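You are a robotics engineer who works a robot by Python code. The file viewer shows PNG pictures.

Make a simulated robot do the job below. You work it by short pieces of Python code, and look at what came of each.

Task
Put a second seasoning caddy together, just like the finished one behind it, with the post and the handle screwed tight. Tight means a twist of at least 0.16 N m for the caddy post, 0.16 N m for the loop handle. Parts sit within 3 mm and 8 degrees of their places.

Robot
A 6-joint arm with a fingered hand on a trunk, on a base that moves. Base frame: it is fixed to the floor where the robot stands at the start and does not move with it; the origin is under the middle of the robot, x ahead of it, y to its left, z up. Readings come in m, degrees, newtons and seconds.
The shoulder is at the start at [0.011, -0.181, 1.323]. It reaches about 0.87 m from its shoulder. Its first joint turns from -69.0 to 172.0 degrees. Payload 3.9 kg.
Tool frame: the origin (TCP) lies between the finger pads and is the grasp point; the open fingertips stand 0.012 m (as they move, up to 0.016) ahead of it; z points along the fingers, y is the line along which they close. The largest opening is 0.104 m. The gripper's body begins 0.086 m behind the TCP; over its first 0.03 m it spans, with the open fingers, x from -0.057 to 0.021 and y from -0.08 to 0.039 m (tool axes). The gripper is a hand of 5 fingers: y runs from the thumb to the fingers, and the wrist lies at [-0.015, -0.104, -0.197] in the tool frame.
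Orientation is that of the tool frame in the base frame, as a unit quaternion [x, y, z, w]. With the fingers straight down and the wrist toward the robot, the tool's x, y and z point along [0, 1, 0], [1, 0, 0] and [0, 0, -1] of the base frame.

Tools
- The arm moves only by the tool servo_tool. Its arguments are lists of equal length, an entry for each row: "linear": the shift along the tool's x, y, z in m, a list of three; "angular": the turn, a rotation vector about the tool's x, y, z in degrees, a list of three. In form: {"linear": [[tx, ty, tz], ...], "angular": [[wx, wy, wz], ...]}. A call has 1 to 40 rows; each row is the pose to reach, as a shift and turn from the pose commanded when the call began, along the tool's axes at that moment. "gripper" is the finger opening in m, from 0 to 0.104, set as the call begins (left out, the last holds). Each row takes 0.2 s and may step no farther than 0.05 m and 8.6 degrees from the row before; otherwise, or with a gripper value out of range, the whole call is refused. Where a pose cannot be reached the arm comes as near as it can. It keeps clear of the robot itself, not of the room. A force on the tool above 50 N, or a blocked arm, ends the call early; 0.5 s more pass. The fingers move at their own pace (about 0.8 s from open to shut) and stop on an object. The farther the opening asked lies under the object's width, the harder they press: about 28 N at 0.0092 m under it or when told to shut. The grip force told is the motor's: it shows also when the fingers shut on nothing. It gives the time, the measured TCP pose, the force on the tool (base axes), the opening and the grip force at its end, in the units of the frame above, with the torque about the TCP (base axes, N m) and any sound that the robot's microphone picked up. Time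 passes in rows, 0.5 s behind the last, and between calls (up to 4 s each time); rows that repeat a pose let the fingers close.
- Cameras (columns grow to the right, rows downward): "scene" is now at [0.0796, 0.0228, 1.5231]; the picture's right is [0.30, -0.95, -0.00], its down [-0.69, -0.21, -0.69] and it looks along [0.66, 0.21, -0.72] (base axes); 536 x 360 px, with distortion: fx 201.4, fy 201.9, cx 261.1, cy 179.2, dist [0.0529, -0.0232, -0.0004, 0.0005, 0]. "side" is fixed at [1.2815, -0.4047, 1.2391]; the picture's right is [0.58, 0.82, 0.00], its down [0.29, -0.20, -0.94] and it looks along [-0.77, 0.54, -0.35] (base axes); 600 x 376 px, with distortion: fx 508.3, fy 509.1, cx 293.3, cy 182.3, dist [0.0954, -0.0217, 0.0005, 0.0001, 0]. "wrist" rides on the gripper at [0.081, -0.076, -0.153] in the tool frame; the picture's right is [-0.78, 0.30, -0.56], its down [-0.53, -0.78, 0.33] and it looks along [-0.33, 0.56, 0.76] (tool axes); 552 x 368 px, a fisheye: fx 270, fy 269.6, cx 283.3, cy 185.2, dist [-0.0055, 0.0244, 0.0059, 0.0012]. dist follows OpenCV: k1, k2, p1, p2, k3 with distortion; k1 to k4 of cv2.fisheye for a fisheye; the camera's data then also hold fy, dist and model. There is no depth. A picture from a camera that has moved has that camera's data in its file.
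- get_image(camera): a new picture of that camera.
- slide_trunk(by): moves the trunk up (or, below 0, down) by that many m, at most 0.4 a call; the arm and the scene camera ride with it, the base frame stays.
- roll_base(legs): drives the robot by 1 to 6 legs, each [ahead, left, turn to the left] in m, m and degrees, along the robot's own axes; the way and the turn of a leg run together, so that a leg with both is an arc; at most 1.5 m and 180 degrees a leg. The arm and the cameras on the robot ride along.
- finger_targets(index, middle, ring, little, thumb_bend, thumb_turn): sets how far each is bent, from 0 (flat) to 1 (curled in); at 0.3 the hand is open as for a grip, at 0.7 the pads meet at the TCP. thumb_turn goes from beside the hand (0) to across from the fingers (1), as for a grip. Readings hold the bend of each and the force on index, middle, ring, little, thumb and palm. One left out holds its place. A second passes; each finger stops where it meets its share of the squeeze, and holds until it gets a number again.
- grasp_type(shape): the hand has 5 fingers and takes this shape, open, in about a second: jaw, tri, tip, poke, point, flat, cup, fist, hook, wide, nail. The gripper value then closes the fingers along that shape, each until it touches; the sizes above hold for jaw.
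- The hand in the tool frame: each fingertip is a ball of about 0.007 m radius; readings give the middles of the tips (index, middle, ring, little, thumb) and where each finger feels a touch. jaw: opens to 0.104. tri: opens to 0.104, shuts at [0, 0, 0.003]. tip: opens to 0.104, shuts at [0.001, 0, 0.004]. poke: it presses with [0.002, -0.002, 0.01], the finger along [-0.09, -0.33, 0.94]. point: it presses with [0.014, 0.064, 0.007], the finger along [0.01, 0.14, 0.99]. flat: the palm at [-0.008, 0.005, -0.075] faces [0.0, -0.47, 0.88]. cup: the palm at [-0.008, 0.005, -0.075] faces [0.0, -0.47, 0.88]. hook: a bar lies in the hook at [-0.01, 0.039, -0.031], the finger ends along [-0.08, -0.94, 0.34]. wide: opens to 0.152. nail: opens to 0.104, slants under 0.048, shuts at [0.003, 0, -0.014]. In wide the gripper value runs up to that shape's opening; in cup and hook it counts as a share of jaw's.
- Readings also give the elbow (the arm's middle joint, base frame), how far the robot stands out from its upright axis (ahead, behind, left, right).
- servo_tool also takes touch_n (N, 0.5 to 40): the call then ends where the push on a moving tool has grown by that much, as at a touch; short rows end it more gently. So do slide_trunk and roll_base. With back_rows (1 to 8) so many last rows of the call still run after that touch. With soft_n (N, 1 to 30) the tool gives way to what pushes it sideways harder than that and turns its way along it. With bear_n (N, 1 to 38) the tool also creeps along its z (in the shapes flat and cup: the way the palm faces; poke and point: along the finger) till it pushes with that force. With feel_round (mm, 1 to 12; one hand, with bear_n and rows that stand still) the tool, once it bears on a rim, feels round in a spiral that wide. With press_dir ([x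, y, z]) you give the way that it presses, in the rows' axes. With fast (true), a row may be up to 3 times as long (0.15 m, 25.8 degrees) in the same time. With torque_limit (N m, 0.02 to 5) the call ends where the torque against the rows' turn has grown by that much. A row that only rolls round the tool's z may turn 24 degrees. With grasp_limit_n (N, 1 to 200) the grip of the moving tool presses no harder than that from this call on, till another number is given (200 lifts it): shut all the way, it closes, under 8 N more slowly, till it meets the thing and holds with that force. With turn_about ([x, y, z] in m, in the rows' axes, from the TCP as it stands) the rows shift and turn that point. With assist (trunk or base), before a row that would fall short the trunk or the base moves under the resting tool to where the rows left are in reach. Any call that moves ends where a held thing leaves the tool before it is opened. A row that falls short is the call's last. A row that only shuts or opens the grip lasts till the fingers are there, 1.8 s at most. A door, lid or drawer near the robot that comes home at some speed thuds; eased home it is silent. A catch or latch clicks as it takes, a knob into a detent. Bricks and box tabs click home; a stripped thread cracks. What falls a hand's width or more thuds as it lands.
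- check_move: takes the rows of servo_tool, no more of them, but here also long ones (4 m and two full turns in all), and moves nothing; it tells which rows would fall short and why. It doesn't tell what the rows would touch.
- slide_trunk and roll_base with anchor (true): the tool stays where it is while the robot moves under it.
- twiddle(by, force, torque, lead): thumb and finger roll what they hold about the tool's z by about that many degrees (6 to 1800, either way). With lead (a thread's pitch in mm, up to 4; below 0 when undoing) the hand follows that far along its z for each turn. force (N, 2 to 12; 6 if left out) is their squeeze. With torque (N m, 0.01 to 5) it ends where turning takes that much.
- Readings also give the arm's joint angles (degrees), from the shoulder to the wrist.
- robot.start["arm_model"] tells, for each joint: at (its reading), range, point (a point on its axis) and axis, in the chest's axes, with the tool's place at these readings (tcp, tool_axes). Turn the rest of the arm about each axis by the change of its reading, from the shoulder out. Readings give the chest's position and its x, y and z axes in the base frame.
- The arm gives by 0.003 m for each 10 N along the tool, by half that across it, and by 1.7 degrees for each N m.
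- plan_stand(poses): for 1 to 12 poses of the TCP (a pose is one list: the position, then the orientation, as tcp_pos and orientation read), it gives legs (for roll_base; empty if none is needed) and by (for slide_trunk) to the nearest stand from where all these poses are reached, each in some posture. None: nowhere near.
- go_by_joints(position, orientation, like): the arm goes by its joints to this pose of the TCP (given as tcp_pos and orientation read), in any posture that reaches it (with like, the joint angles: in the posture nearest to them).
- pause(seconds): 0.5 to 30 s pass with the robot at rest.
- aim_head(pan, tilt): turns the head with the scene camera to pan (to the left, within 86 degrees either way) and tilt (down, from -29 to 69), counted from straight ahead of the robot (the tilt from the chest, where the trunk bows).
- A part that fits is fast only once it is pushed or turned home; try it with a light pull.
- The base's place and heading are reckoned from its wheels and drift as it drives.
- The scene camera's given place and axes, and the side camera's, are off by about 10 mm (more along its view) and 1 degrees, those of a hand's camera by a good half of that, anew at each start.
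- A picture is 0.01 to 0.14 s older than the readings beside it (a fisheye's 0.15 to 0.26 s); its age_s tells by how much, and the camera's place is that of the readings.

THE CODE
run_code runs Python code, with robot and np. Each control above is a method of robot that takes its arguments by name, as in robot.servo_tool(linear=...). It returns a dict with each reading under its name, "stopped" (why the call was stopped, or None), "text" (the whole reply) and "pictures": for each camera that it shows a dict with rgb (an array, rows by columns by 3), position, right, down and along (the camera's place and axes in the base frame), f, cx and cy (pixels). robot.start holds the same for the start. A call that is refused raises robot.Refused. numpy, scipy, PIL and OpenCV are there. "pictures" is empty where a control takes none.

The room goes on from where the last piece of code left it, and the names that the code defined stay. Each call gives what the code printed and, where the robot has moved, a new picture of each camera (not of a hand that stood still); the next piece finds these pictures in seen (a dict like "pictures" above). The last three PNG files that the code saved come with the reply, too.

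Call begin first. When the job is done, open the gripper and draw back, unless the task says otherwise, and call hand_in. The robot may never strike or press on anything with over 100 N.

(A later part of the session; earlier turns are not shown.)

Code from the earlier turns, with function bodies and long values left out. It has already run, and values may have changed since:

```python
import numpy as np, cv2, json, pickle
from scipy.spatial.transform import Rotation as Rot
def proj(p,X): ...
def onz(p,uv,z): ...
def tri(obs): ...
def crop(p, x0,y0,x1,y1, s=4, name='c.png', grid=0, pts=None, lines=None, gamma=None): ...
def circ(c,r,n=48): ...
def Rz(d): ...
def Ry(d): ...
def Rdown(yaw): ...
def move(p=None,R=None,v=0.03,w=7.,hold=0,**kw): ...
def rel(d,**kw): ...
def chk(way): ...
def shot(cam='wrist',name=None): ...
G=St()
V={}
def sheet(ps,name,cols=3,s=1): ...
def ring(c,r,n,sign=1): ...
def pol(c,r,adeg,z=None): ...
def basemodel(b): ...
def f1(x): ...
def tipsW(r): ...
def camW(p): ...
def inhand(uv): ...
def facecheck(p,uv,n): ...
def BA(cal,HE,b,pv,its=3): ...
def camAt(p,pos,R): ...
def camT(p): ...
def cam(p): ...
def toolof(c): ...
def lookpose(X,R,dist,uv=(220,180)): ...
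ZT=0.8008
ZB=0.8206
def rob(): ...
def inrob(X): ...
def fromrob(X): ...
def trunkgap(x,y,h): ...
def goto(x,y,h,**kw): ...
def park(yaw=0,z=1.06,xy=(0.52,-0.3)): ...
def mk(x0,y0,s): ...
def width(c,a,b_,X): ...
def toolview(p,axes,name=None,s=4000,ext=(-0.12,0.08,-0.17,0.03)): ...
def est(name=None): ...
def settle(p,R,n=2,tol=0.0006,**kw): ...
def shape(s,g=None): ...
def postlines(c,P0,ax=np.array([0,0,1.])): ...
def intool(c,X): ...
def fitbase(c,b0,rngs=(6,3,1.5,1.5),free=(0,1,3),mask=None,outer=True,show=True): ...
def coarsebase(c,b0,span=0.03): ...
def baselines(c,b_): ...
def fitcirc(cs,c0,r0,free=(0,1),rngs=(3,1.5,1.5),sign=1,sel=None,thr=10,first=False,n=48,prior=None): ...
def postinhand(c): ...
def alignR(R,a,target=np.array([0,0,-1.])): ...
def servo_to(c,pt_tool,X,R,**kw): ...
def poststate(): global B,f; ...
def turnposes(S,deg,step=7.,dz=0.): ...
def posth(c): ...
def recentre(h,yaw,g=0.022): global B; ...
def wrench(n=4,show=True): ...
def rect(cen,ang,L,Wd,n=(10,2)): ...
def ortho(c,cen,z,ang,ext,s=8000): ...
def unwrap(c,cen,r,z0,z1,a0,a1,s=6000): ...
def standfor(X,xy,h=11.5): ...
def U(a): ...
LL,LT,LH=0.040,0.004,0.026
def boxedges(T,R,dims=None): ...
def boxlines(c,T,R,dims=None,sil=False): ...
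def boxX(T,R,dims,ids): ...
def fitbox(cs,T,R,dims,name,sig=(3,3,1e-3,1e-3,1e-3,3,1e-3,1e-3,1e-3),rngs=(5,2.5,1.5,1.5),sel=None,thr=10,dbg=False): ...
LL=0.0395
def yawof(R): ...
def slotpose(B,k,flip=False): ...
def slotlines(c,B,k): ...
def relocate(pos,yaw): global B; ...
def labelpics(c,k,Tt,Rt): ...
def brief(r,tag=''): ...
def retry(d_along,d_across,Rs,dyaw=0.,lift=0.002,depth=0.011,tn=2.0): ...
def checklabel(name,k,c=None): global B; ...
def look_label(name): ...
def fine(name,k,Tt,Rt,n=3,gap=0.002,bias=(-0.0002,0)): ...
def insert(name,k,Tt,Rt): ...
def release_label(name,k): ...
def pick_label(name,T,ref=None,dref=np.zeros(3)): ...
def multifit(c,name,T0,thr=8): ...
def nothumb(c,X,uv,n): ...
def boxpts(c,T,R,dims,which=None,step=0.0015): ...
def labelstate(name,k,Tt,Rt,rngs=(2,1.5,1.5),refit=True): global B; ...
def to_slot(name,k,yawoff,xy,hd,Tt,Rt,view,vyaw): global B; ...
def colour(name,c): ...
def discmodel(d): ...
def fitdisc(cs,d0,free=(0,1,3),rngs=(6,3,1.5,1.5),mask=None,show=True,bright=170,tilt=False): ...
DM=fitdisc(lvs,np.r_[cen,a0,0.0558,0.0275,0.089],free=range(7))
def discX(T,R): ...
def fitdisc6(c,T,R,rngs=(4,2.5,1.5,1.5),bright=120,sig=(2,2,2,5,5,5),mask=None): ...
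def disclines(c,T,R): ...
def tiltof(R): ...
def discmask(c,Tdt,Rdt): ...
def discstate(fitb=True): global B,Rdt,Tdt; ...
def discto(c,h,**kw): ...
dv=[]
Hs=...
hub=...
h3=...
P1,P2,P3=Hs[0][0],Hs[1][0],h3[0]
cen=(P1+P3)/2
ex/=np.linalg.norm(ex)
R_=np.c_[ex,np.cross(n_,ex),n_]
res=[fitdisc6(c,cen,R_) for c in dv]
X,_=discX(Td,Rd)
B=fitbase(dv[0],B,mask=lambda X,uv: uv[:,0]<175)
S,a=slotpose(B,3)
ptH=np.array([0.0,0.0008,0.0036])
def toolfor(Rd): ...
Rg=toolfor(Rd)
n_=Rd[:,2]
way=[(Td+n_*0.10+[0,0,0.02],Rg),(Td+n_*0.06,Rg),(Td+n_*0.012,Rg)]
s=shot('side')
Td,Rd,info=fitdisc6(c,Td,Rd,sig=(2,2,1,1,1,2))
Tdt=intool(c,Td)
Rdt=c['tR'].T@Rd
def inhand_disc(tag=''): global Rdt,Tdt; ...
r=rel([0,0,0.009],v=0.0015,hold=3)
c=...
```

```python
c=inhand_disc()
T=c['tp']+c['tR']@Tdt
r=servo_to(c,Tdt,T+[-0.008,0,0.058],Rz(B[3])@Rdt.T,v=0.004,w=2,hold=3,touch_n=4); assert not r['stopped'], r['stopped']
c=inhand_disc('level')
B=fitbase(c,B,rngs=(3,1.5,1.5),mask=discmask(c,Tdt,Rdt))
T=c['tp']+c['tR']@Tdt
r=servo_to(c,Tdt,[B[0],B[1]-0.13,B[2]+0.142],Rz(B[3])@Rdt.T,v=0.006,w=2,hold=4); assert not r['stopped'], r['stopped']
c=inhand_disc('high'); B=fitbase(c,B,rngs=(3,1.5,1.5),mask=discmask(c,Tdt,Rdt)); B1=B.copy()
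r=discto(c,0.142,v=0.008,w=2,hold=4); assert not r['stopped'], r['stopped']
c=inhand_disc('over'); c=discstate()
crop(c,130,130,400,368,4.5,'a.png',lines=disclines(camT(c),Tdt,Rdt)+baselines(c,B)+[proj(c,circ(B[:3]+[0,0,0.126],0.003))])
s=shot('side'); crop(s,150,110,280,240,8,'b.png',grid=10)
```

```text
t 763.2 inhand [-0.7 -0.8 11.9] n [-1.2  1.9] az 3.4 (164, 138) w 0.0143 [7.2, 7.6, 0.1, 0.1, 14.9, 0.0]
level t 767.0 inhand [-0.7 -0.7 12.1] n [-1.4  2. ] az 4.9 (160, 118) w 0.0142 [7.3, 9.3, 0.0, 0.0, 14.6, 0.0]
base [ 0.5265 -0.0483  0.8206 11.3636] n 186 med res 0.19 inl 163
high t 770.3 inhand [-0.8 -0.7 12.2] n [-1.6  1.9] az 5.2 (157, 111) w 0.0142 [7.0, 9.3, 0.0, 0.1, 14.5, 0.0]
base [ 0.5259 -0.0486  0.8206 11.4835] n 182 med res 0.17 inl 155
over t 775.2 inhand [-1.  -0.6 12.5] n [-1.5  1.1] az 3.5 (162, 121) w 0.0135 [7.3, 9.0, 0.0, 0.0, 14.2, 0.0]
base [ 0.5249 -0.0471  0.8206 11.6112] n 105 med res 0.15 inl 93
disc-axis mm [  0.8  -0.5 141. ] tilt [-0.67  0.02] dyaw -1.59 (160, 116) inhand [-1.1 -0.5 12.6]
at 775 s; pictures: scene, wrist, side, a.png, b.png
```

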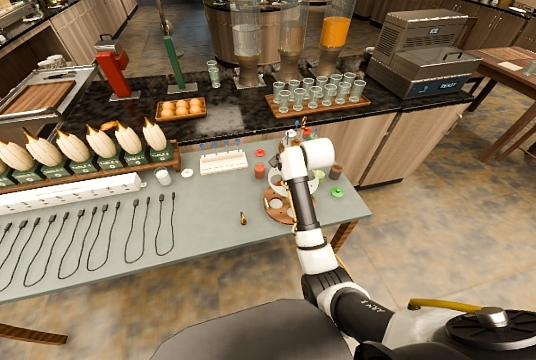

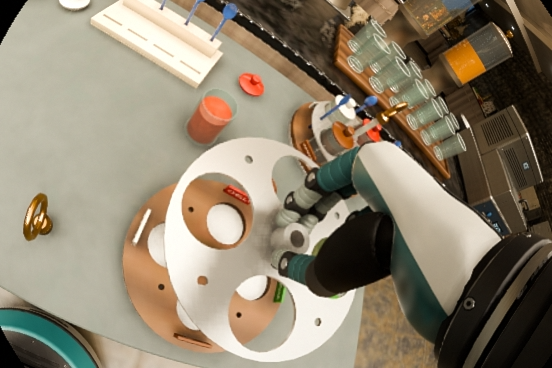

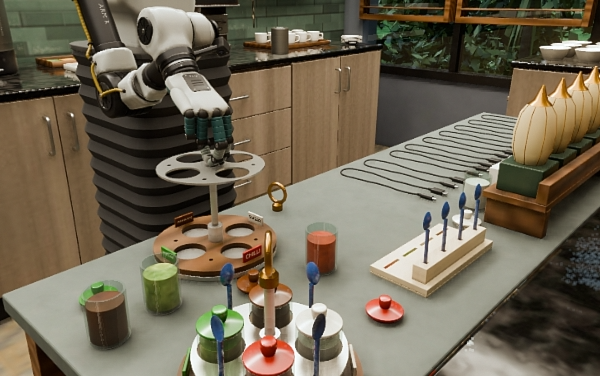

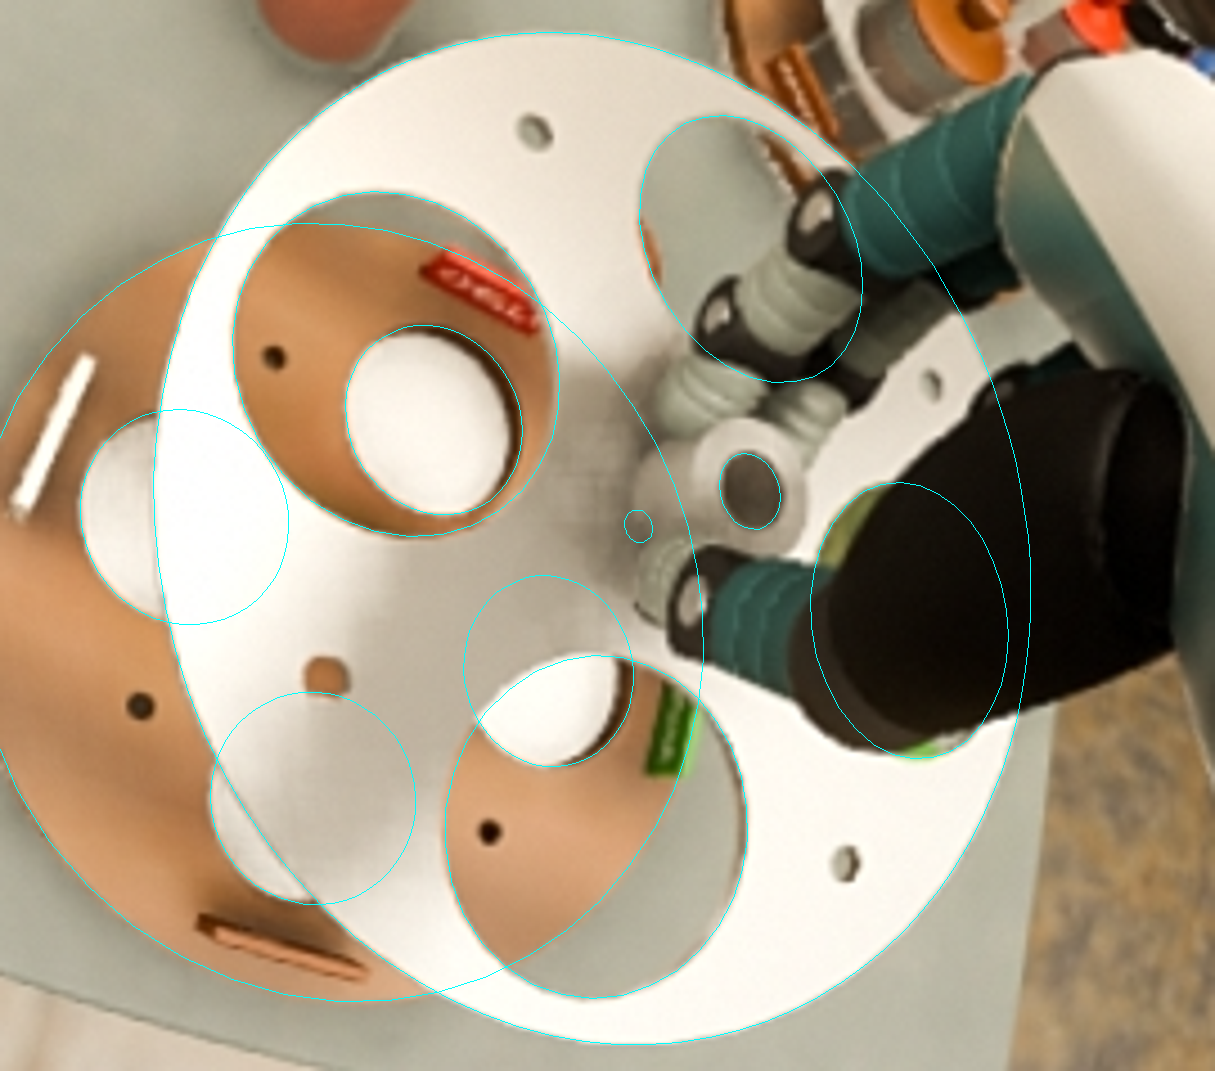

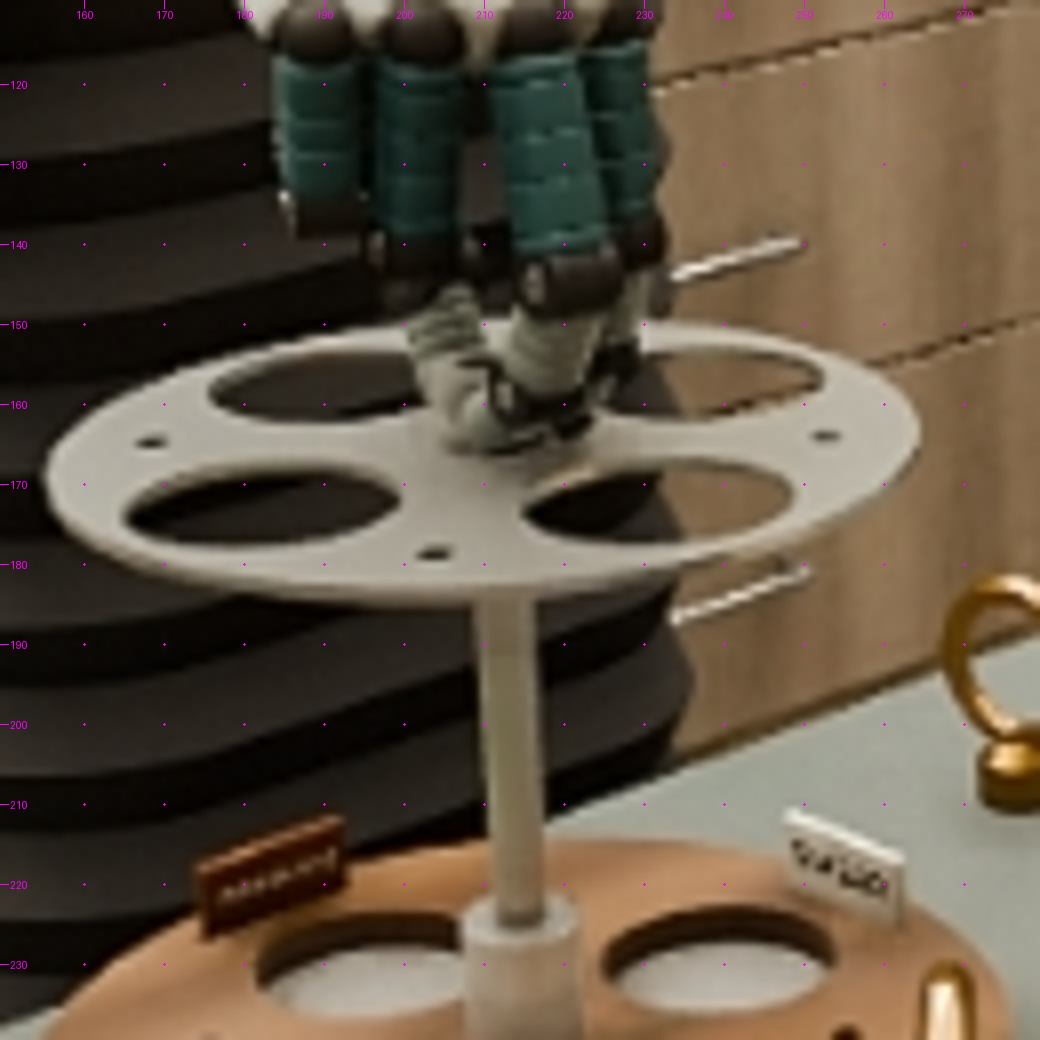

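```python
r=discto(c,0.121,v=0.002,w=1,hold=4,touch_n=2.5,quiet=False)
c=discstate()
r=discto(c,0.1205,v=0.002,w=1,hold=4,quiet=True)
c=discstate()
r=discto(c,0.095,v=0.0012,w=1,hold=2,touch_n=2.5,quiet=False)
wrench(2); c=discstate()
crop(c,230,180,350,290,9,'a.png',lines=disclines(camT(c),Tdt,Rdt)+[proj(c,circ(B[:3]+[0,0,0.126],0.003))])
```

```text
t778 p [ 0.5253 -0.047   0.9533] yaw8.0 F [0.1, -0.8, -3.5] w 0.0128 ff [6.3, 9.2, 0.0, 0.1, 14.2, 0.0]   | mean force: [0.05, -0.05, -3.54]
base [ 0.5256 -0.0476  0.8206 11.6831] n 89 med res 0.17 inl 82
disc-axis mm [ -0.7  -0.2 120.8] tilt [0.45 1.3 ] dyaw 1.63 (163, 117) inhand [-1.2 -0.5 12.7]
base [ 0.5259 -0.0472  0.8206 11.6535] n 89 med res 0.18 inl 80
disc-axis mm [  0.4  -0.4 121.2] tilt [ 0.3 -0. ] dyaw -0.01 (158, 114) inhand [-1.2 -0.6 12.7]
!! err 0.0074 0.3
 t784 p [ 0.5262 -0.0474  0.936 ] yaw6.3 F [0.3, -0.4, -3.0] w 0.0128 ff [6.0, 9.8, 0.0, 0.0, 14.1, 0.0] STOP:stopped in row 18: the force on the tool changed by as much  
F [ 0.03 -0.57 -3.76] M [ 0.     0.005 -0.015] Mz about axis -0.015 ff [6.5, 9.4, 0.1, 0.0, 14.4, 0.0] w 0.0127 
base [ 0.5262 -0.0479  0.8206 11.485 ] n 83 med res 0.16 inl 79
disc-axis mm [ -0.2  -0.2 102.6] tilt [ 0.15 -0.  ] dyaw 0.25 (148, 118) inhand [-1.4 -0.7 12.8]
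at 785 s; pictures: scene, wrist, side, a.png
```

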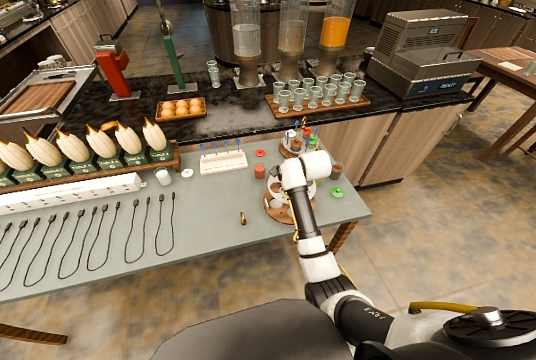

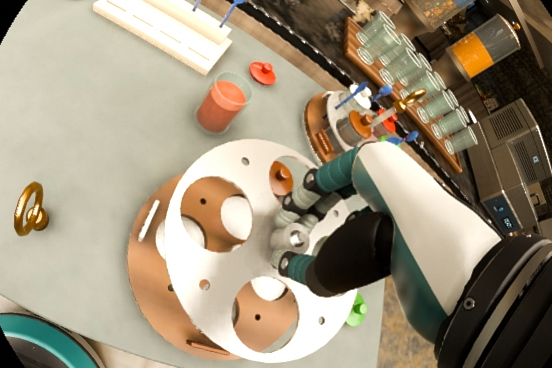

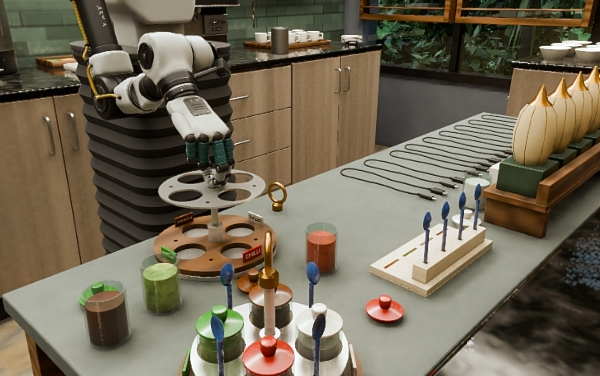

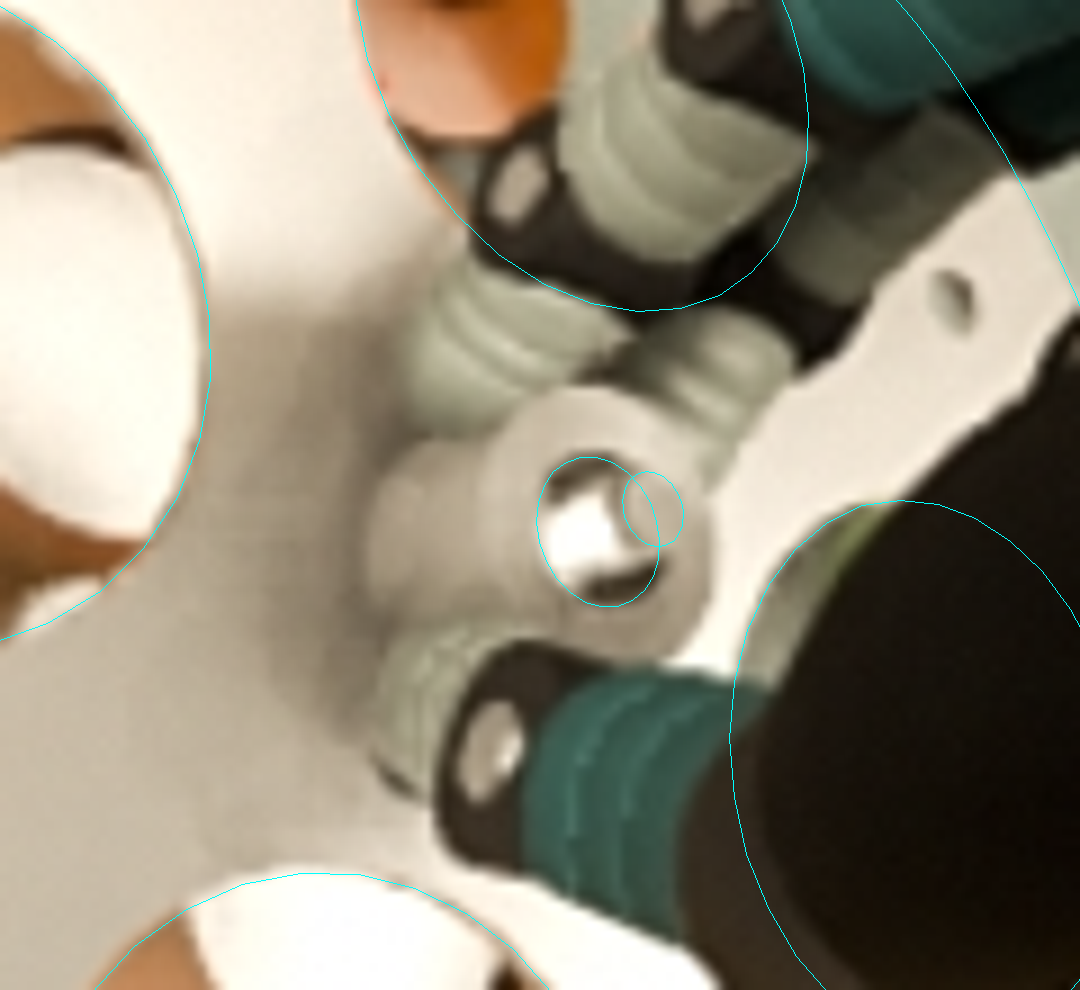

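```python
for h in (0.075,0.052,0.042):
    r=discto(c,h,v=0.002,w=1,hold=3,touch_n=4,quiet=False); c=discstate()
r=discto(c,0.031,v=0.0007,w=1,hold=2,touch_n=2.5,quiet=False); print(r.get('touch'))
wrench(2); c=discstate()
s=shot('side'); crop(s,140,150,290,290,7,'b.png',grid=10)
```

```text
t788 p [ 0.5267 -0.0462  0.9064] yaw6.3 F [0.3, 0.4, -3.5] w 0.0127 ff [6.3, 9.4, 0.0, 0.1, 14.4, 0.0]   | mean force: [0.47, -0.1, -3.94]
base [ 0.5261 -0.0477  0.8206 11.4625] n 71 med res 0.13 inl 62
disc-axis mm [ 0.3 -0.5 73.2] tilt [ 0.23 -0.48] dyaw 0.77 (142, 120) inhand [-1.5 -0.8 13. ]
 t792 p [ 0.5259 -0.0456  0.8859] yaw5.2 F [2.3, -0.6, -2.2] w 0.0127 ff [6.8, 10.8, 0.1, 0.1, 13.3, 0.0]   | mean force: [2.37, -0.28, -2.29]
base [ 0.5264 -0.0475  0.8206 11.4407] n 65 med res 0.20 inl 52
disc-axis mm [-0.1 -0.3 52.8] tilt [ 0.01 -0.14] dyaw -0.17 (143, 119) inhand [-1.7 -0.5 13. ]
 t794 p [ 0.526  -0.0454  0.8754] yaw5.2 F [-0.1, -0.3, -3.7] w 0.0127 ff [6.2, 9.5, 0.1, 0.0, 14.3, 0.1]   | mean force: [0.03, -0.19, -3.63]
base [ 0.5261 -0.0482  0.8206 11.2681] n 53 med res 0.19 inl 46
disc-axis mm [ 0.1  0.4 41.3] tilt [-0.41 -0.01] dyaw 0.00 (144, 114) inhand [-1.7 -0.8 13.3]
 t797 p [ 0.5264 -0.0446  0.8673] yaw5.2 F [-0.8, -0.9, -2.0] w 0.0127 ff [6.1, 9.9, 0.1, 0.0, 14.3, 0.1]   | mean force: [0.16, -0.23, -2.91]
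[[0.0065, 0.0077, 0.0041], [-0.0075, 0.0097, 0.004], None, None, [-0.001, -0.0103, 0.0031]]
F [-0.04 -0.46 -2.13] M [0.    0.015 0.005] Mz about axis 0.005 ff [6.1, 9.9, 0.0, 0.0, 14.3, 0.0] w 0.0127 
base [ 0.5265 -0.0472  0.8206 12.3967] n 40 med res 0.19 inl 38
disc-axis mm [-0.6 -0.1 33.4] tilt [-0.02  0.32] dyaw -1.07 (140, 105) inhand [-2.  -0.8 13.3]
at 798 s; pictures: scene, wrist, side, b.png
```

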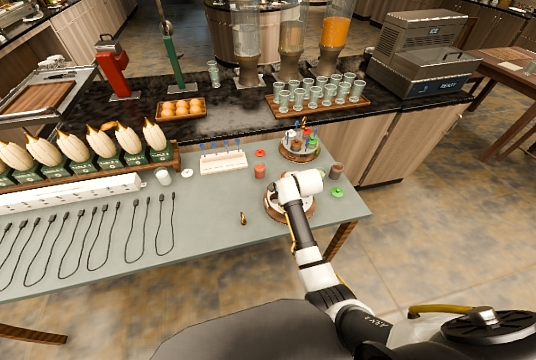

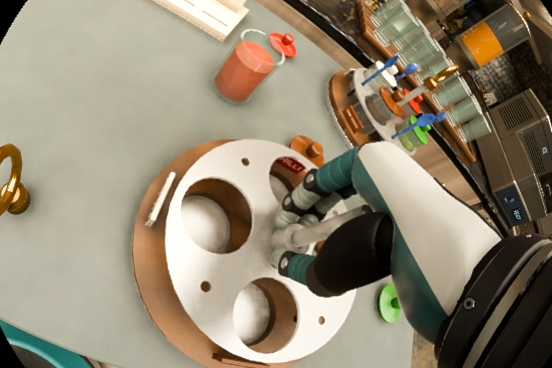

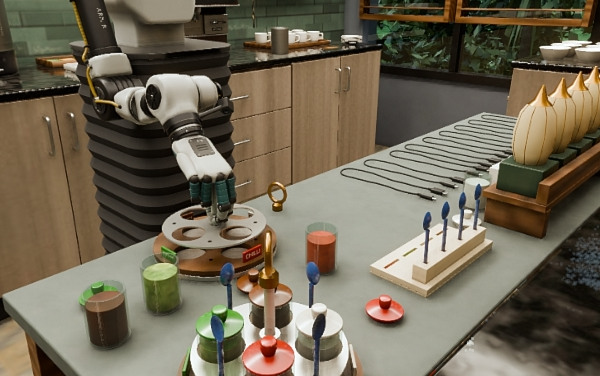

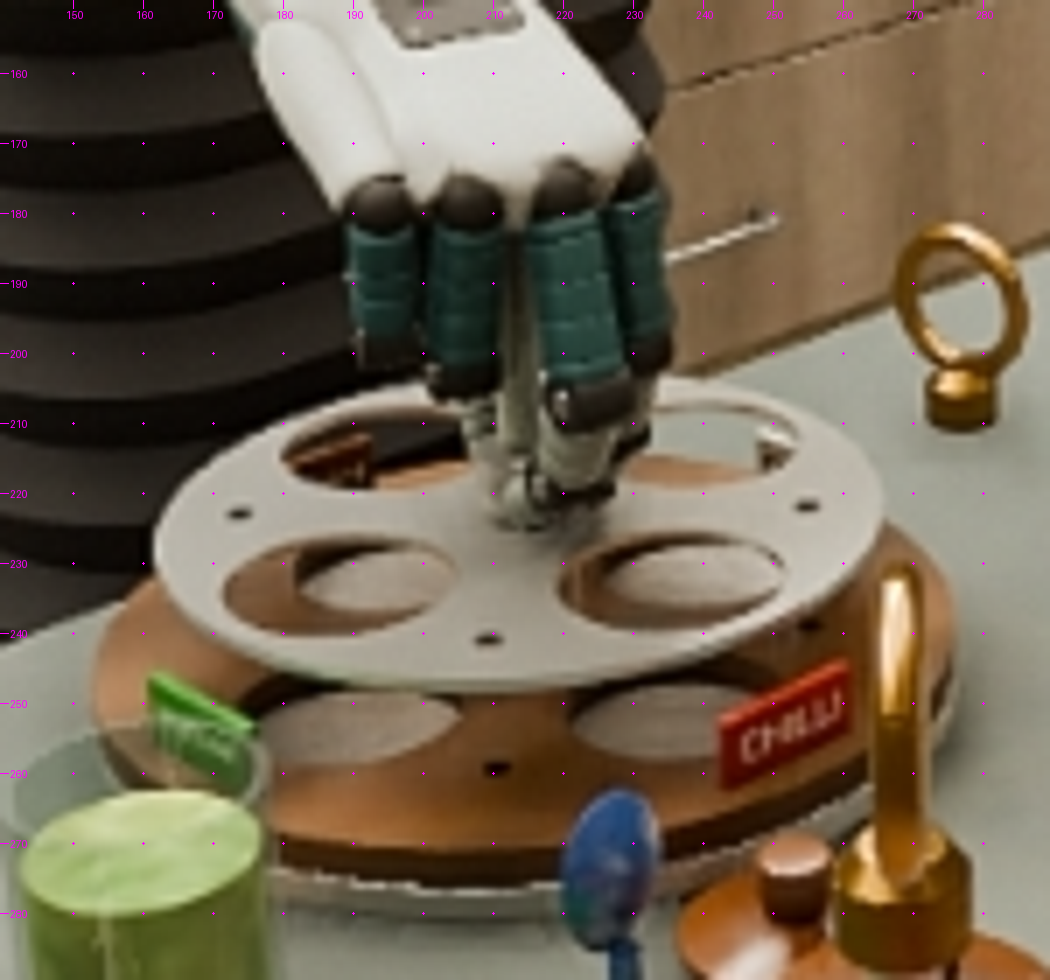

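```python
B[3]=11.45
r=move(gripper=0.036,hold=6)
r=rel([0,0,0.11],v=0.006,touch_n=4,hold=2)
HD=0.0333
def seatedmask(c,Dd):
    def m(X,uv):
        o=c['position']; t=(Dd[2]-o[2])/(X[:,2]-o[2]); Q=o+(X-o)*t[:,None]-Dd[:3]; r_=np.hypot(Q[:,0],Q[:,1])
        inh=np.min([np.hypot(Q[:,0]-0.056*np.cos(a),Q[:,1]-0.056*np.sin(a)) for a in np.radians(Dd[3])+np.arange(4)*np.pi/2],0)<0.0275-0.004
        return (r_>0.094)|inh
    return m
Dd=np.r_[B[:2],ZB+HD,B[3],DM[4:]]; cv=[]
for p_,yaw in (([0.55,-0.10,1.0],11),([0.58,-0.07,1.0],60),([0.50,-0.06,1.0],-30)):
    move(p_,Rdown(yaw),v=0.02,hold=5,quiet=True); c=est(); cv.append(c)
    Dd=fitdisc(c,Dd,rngs=(3,1.5,1.5),bright=130); Bx=fitbase(c,B,rngs=(3,1.5,1.5),mask=seatedmask(c,Dd))
Dd=fitdisc(cv,Dd,free=(0,1,2,3),rngs=(2,1.5),bright=130)
def holelines(c,Dd,B):
    return [proj(c,circ(pol(Dd[:3],0.069,Dd[3]+45+90*k),0.003,16)) for k in range(4)]+[proj(c,circ(pol(B[:3],0.069,B[3]+45+90*k),0.003,16)) for k in range(4)]
c=cv[0]; u=proj(c,B[:3]); crop(c,u[0]-95,u[1]-95,u[0]+105,u[1]+95,6,'a.png',lines=baselines(c,Dd)+holelines(c,Dd,B))
```

```text
t800 p [ 0.5262 -0.0443  0.8668] yaw5.2 F [-0.5, -0.3, 0.0] w 0.036 ff [0.0, 0.0, 0.0, 0.0, 0.2, 0.0]   | mean force: [0.0, -0.05, 0.07]
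 t805 p [ 0.5255 -0.0453  0.9764] yaw5.2 F [0.0, -0.6, -0.2] w 0.036 ff [0.0, 0.0, 0.0, 0.0, 0.0, 0.0]   | mean force: [-0.19, 0.31, -0.06]
disc [ 0.5259 -0.048   0.8539 11.2271  0.0561  0.0275  0.0901] n 200 med 0.23 inl 164
base [ 0.5263 -0.0482  0.8206 11.7752] n 103 med res 0.20 inl 86
disc [ 0.5251 -0.0488  0.8539 11.6036  0.0561  0.0275  0.0901] n 192 med 0.30 inl 140
base [ 0.5255 -0.0492  0.8206 12.1225] n 105 med res 0.23 inl 83
disc [ 0.5263 -0.0477  0.8539 11.4087  0.0561  0.0275  0.0901] n 192 med 0.22 inl 163
base [ 0.5268 -0.0478  0.8206 11.4663] n 79 med res 0.12 inl 68
disc [ 0.526  -0.048   0.8531 11.3064  0.0561  0.0275  0.0901] n 588 med 0.35 inl 396
at 814 s; pictures: scene, wrist, side, a.png
```

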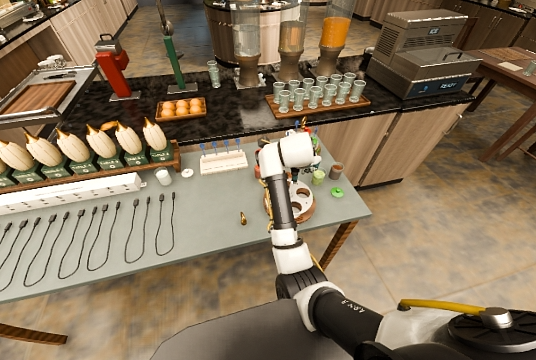

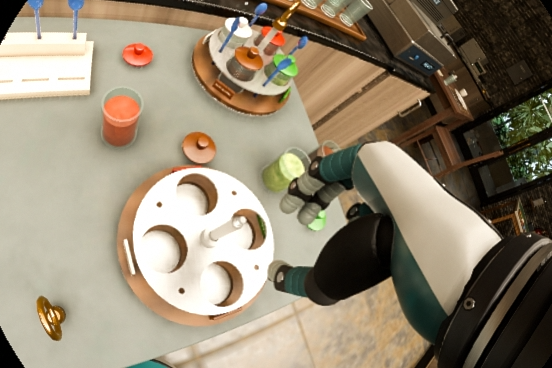

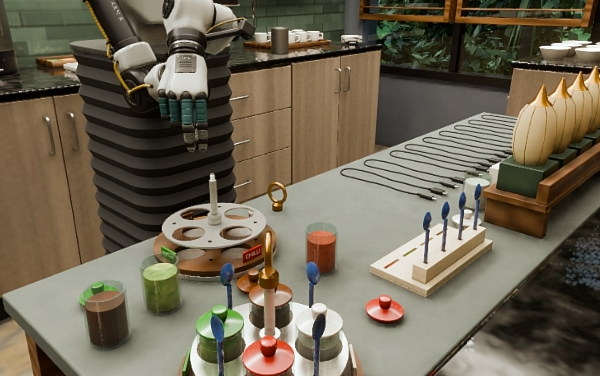

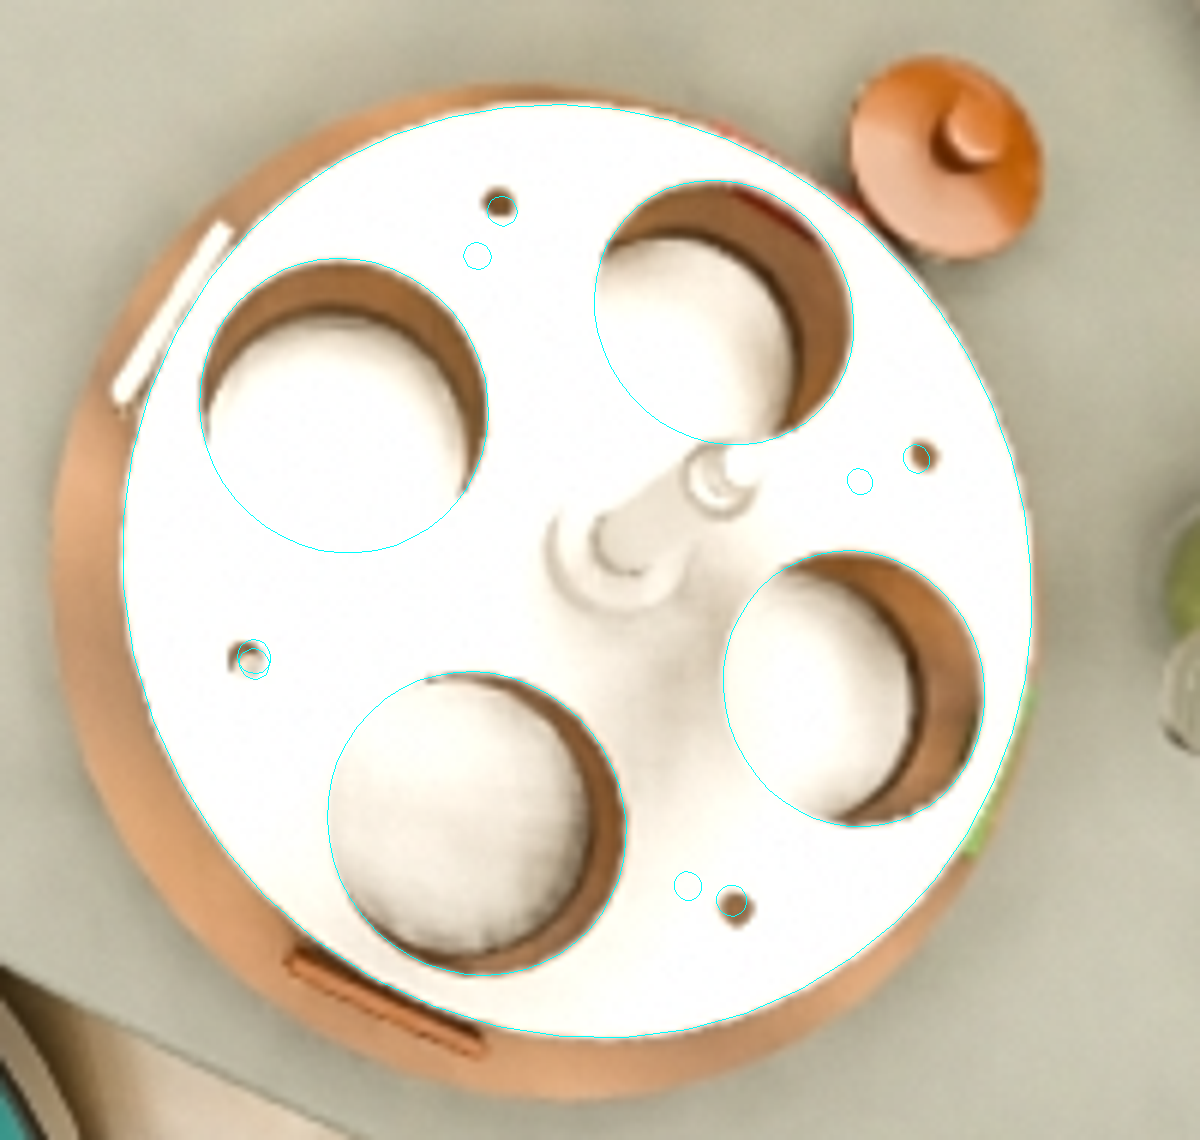

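```python
HD=0.033; RH=0.070
park(z=1.06,xy=(0.5,-0.3))
WJ=onz(cam(V['l5']),(47,12),0.85); WJ=tri([(cam(V['l6']),(90,93)),(cam(V['l4']),(55,68))])[0]; print(WJ)
WJ=WJ+[-0.008,-0.003,0]
goto(*standfor(WJ,(0.60,-0.28)))
shape('tri',0.07)
wv=[]
for d,R_ in (([-0.04,-0.07,0.13],Rdown(11)),([-0.05,-0.10,0.07],Rdown(20)@Ry(15)),([0.0,-0.09,0.11],Rdown(55))):
    print(chk([(WJ+d,R_)])); move(WJ+d,R_,v=0.02,hold=5,quiet=True); wv.append(est())
sheet(wv,'a.png',2,1.4)
ims=[]
for c in wv:
    u=proj(c,WJ-[0,0,0.012]); ims.append(crop(c,u[0]-45,u[1]-45,u[0]+45,u[1]+45,6,None,grid=10))
sheet(ims,'b.png',3)
```

```text
t816 p [ 0.5084 -0.0973  1.0604] yaw11.4 F [0.5, -0.4, -0.5] w 0.0357 ff [0.0, 0.0, 0.0, 0.1, 0.1, 0.0]  
[0.6819 0.502  0.8511]
roll t819 p [0.5835 0.4687 1.0597] yaw11.2 F [0.0, -0.3, 0.1] w 0.0357 ff [0.0, 0.1, 0.0, 0.1, 0.0, 0.0]  
  base [0.0345, 0.6631, 11.4] q [24.3, 16.7, 0.0, 115.9, 16.1, -101.8, 7.2]
(np.float64(0.0), np.float64(19.0), array([ 23.,  22.,   0.,  98.,  21., -83.,   3.]))
(np.float64(0.1), np.float64(37.0), array([ 20.,  34.,   0.,  85.,  53., -71.,  -7.]))
(np.float64(0.0), np.float64(29.0), array([ 40.,  27.,   0.,  67.,  51., -86., -51.]))
at 828 s; pictures: scene, wrist, side, a.png, b.png
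```

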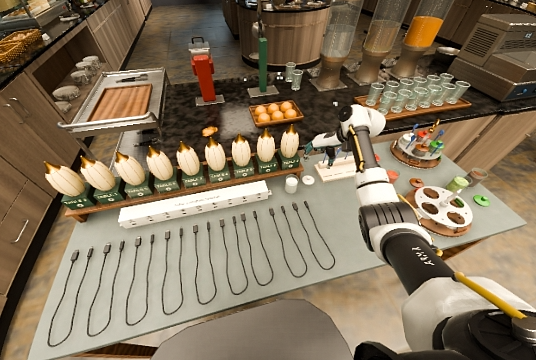

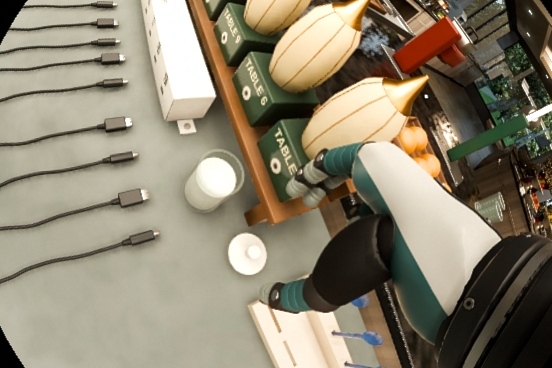

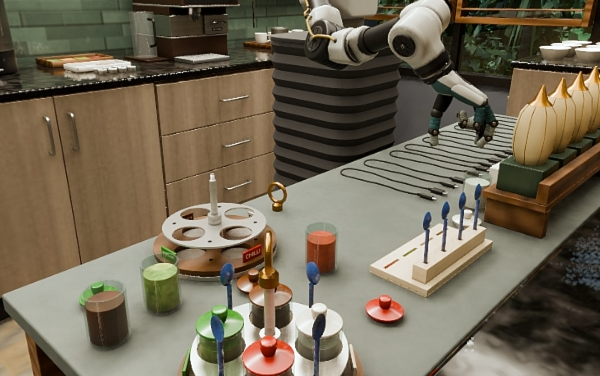

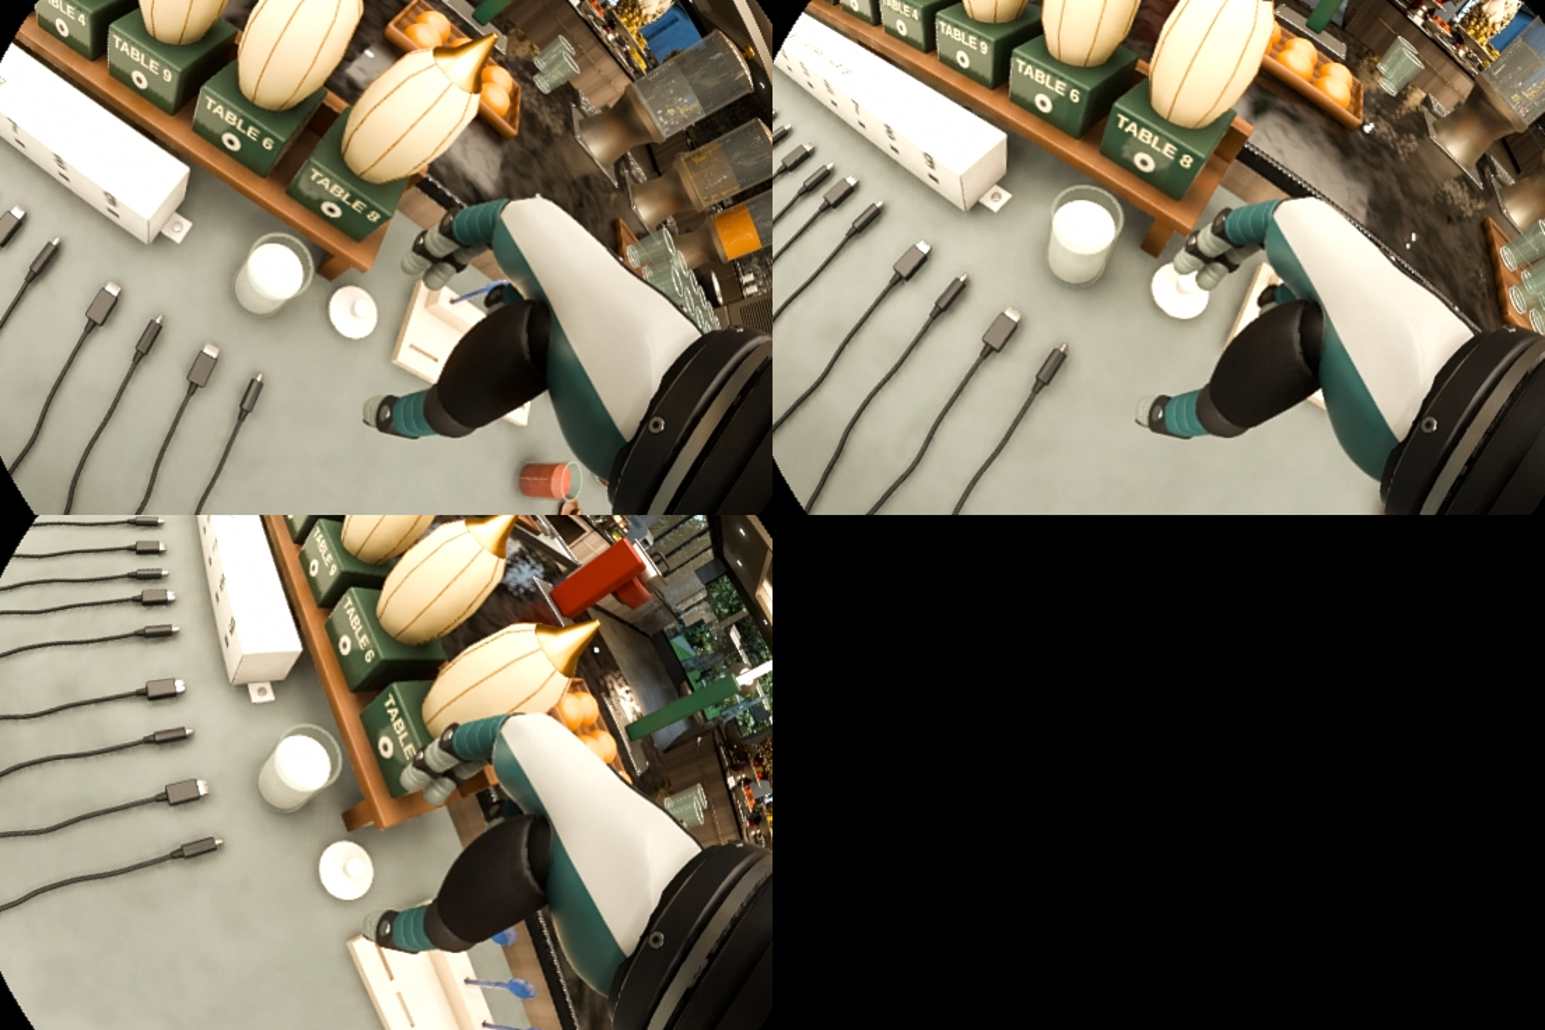

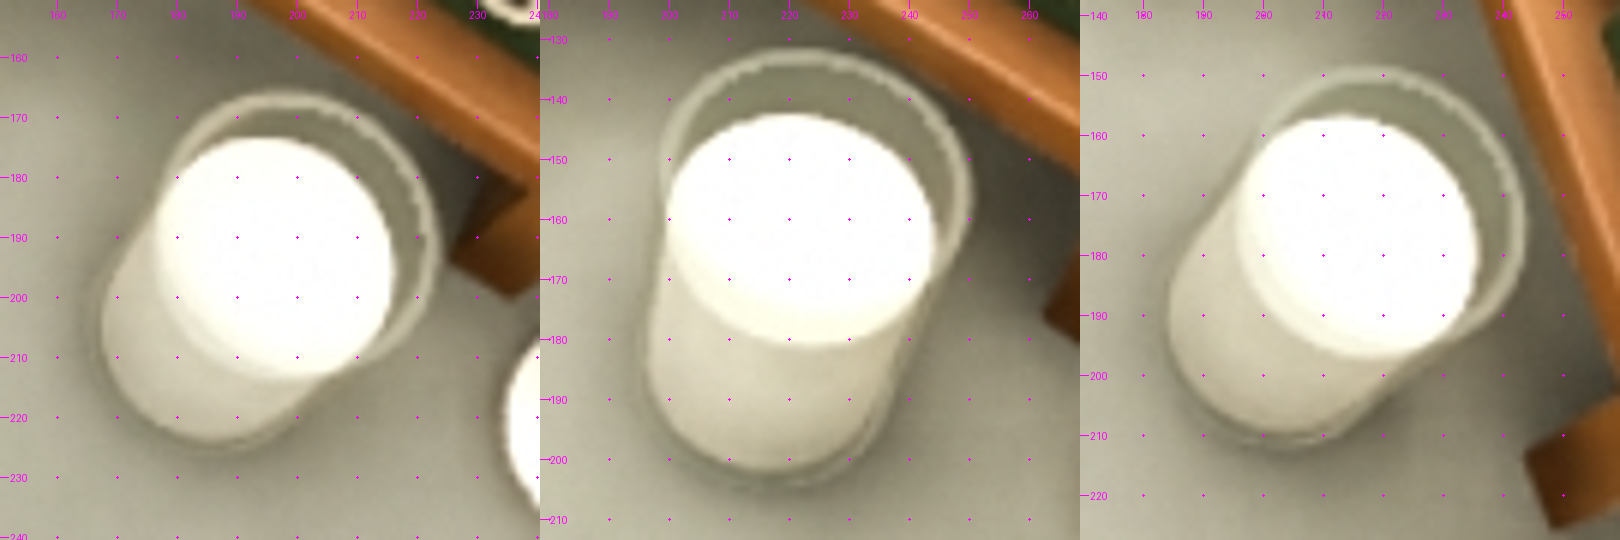

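```python
ft,i=fitcirc(wv,WJ,0.0228,free=(0,1,2,3),rngs=(5,3,1.5,1.5),thr=15); print('fill top',ft,i)
def farside(c,X,uv,nn):
    d=X-X.mean(0); v=X.mean(0)-c['position']; v[2]=0; v/=np.linalg.norm(v); return d@v>0.003
def nearside(c,X,uv,nn):
    d=X-X.mean(0); v=X.mean(0)-c['position']; v[2]=0; v/=np.linalg.norm(v); return d@v<-0.003
rm,i=fitcirc(wv,np.r_[ft[:2],0.868],0.0258,free=(2,3),rngs=(2.5,1.2,1.2),sel=farside,sign=-1,first=True,thr=8); print('rim outer',rm,i)
fb,i=fitcirc(wv,np.r_[ft[:2],0.804],ft[3],free=(2,),rngs=(2.5,1.2,1.2),sel=nearside,thr=8); print('fill bottom',fb,i)
ims=[]
for c in wv:
    u=proj(c,WJ-[0,0,0.012]); ims.append(crop(c,u[0]-45,u[1]-45,u[0]+45,u[1]+45,6,None,lines=[proj(c,circ(ft[:3],ft[3])),proj(c,circ(rm[:3],rm[3])),proj(c,circ(np.r_[ft[:2],ZT],0.0255))]))
sheet(ims,'b.png',3)
f=lambda x,y,i:(np.array((x,y))-[[0,0],[773,0],[0,515]][i])/1.4
for k,o in {'shelf corner':[(wv[0],f(370,270,0)),(wv[1],f(1191,236,1)),(wv[2],f(378,829,2))],'lamp base top L':[(wv[0],f(307,160,0)),(wv[1],f(1116,104,1))],'lamp tip':[(wv[0],f(496,35,0)),(wv[2],f(598,622,2))],'lamp base bottom R':[(wv[0],f(358,241,0)),(wv[1],f(1174,198,1))],'lid knob':[(wv[0],f(361,307,0)),(wv[2],f(354,866,2))]}.items():
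    X,e=tri(o); print(k,X,(Rz(-11.4)@(X-ft[:3]))[:2],e)
```

```text
fill top [0.6693 0.5007 0.8564 0.0242] (144, 114, 0.26)
rim outer [0.6693 0.5007 0.8731 0.0266] (67, 52, 0.24)
fill bottom [0.6693 0.5007 0.806  0.0242] (66, 58, 0.3)
shelf corner [0.7244 0.4385 0.8649] [ 0.0417 -0.0719] [[-1.0, 1.7], [-0.9, -1.0], [2.2, 0.5]]
lamp base top L [0.7212 0.539  0.924 ] [0.0584 0.0272] [[1.6, -0.8], [-1.5, 0.8]]
lamp tip [0.7657 0.5083 1.0696] [ 0.0959 -0.0116] [[0.3, -0.2], [-0.4, 0.1]]
lamp base bottom R [0.7293 0.4659 0.8808] [ 0.0519 -0.046 ] [[-0.4, 0.2], [0.4, -0.2]]
lid knob [0.7153 0.4153 0.8251] [ 0.0282 -0.0928] [[-0.1, 0.1], [0.2, -0.0]]
at 828 s; pictures: b.png
```

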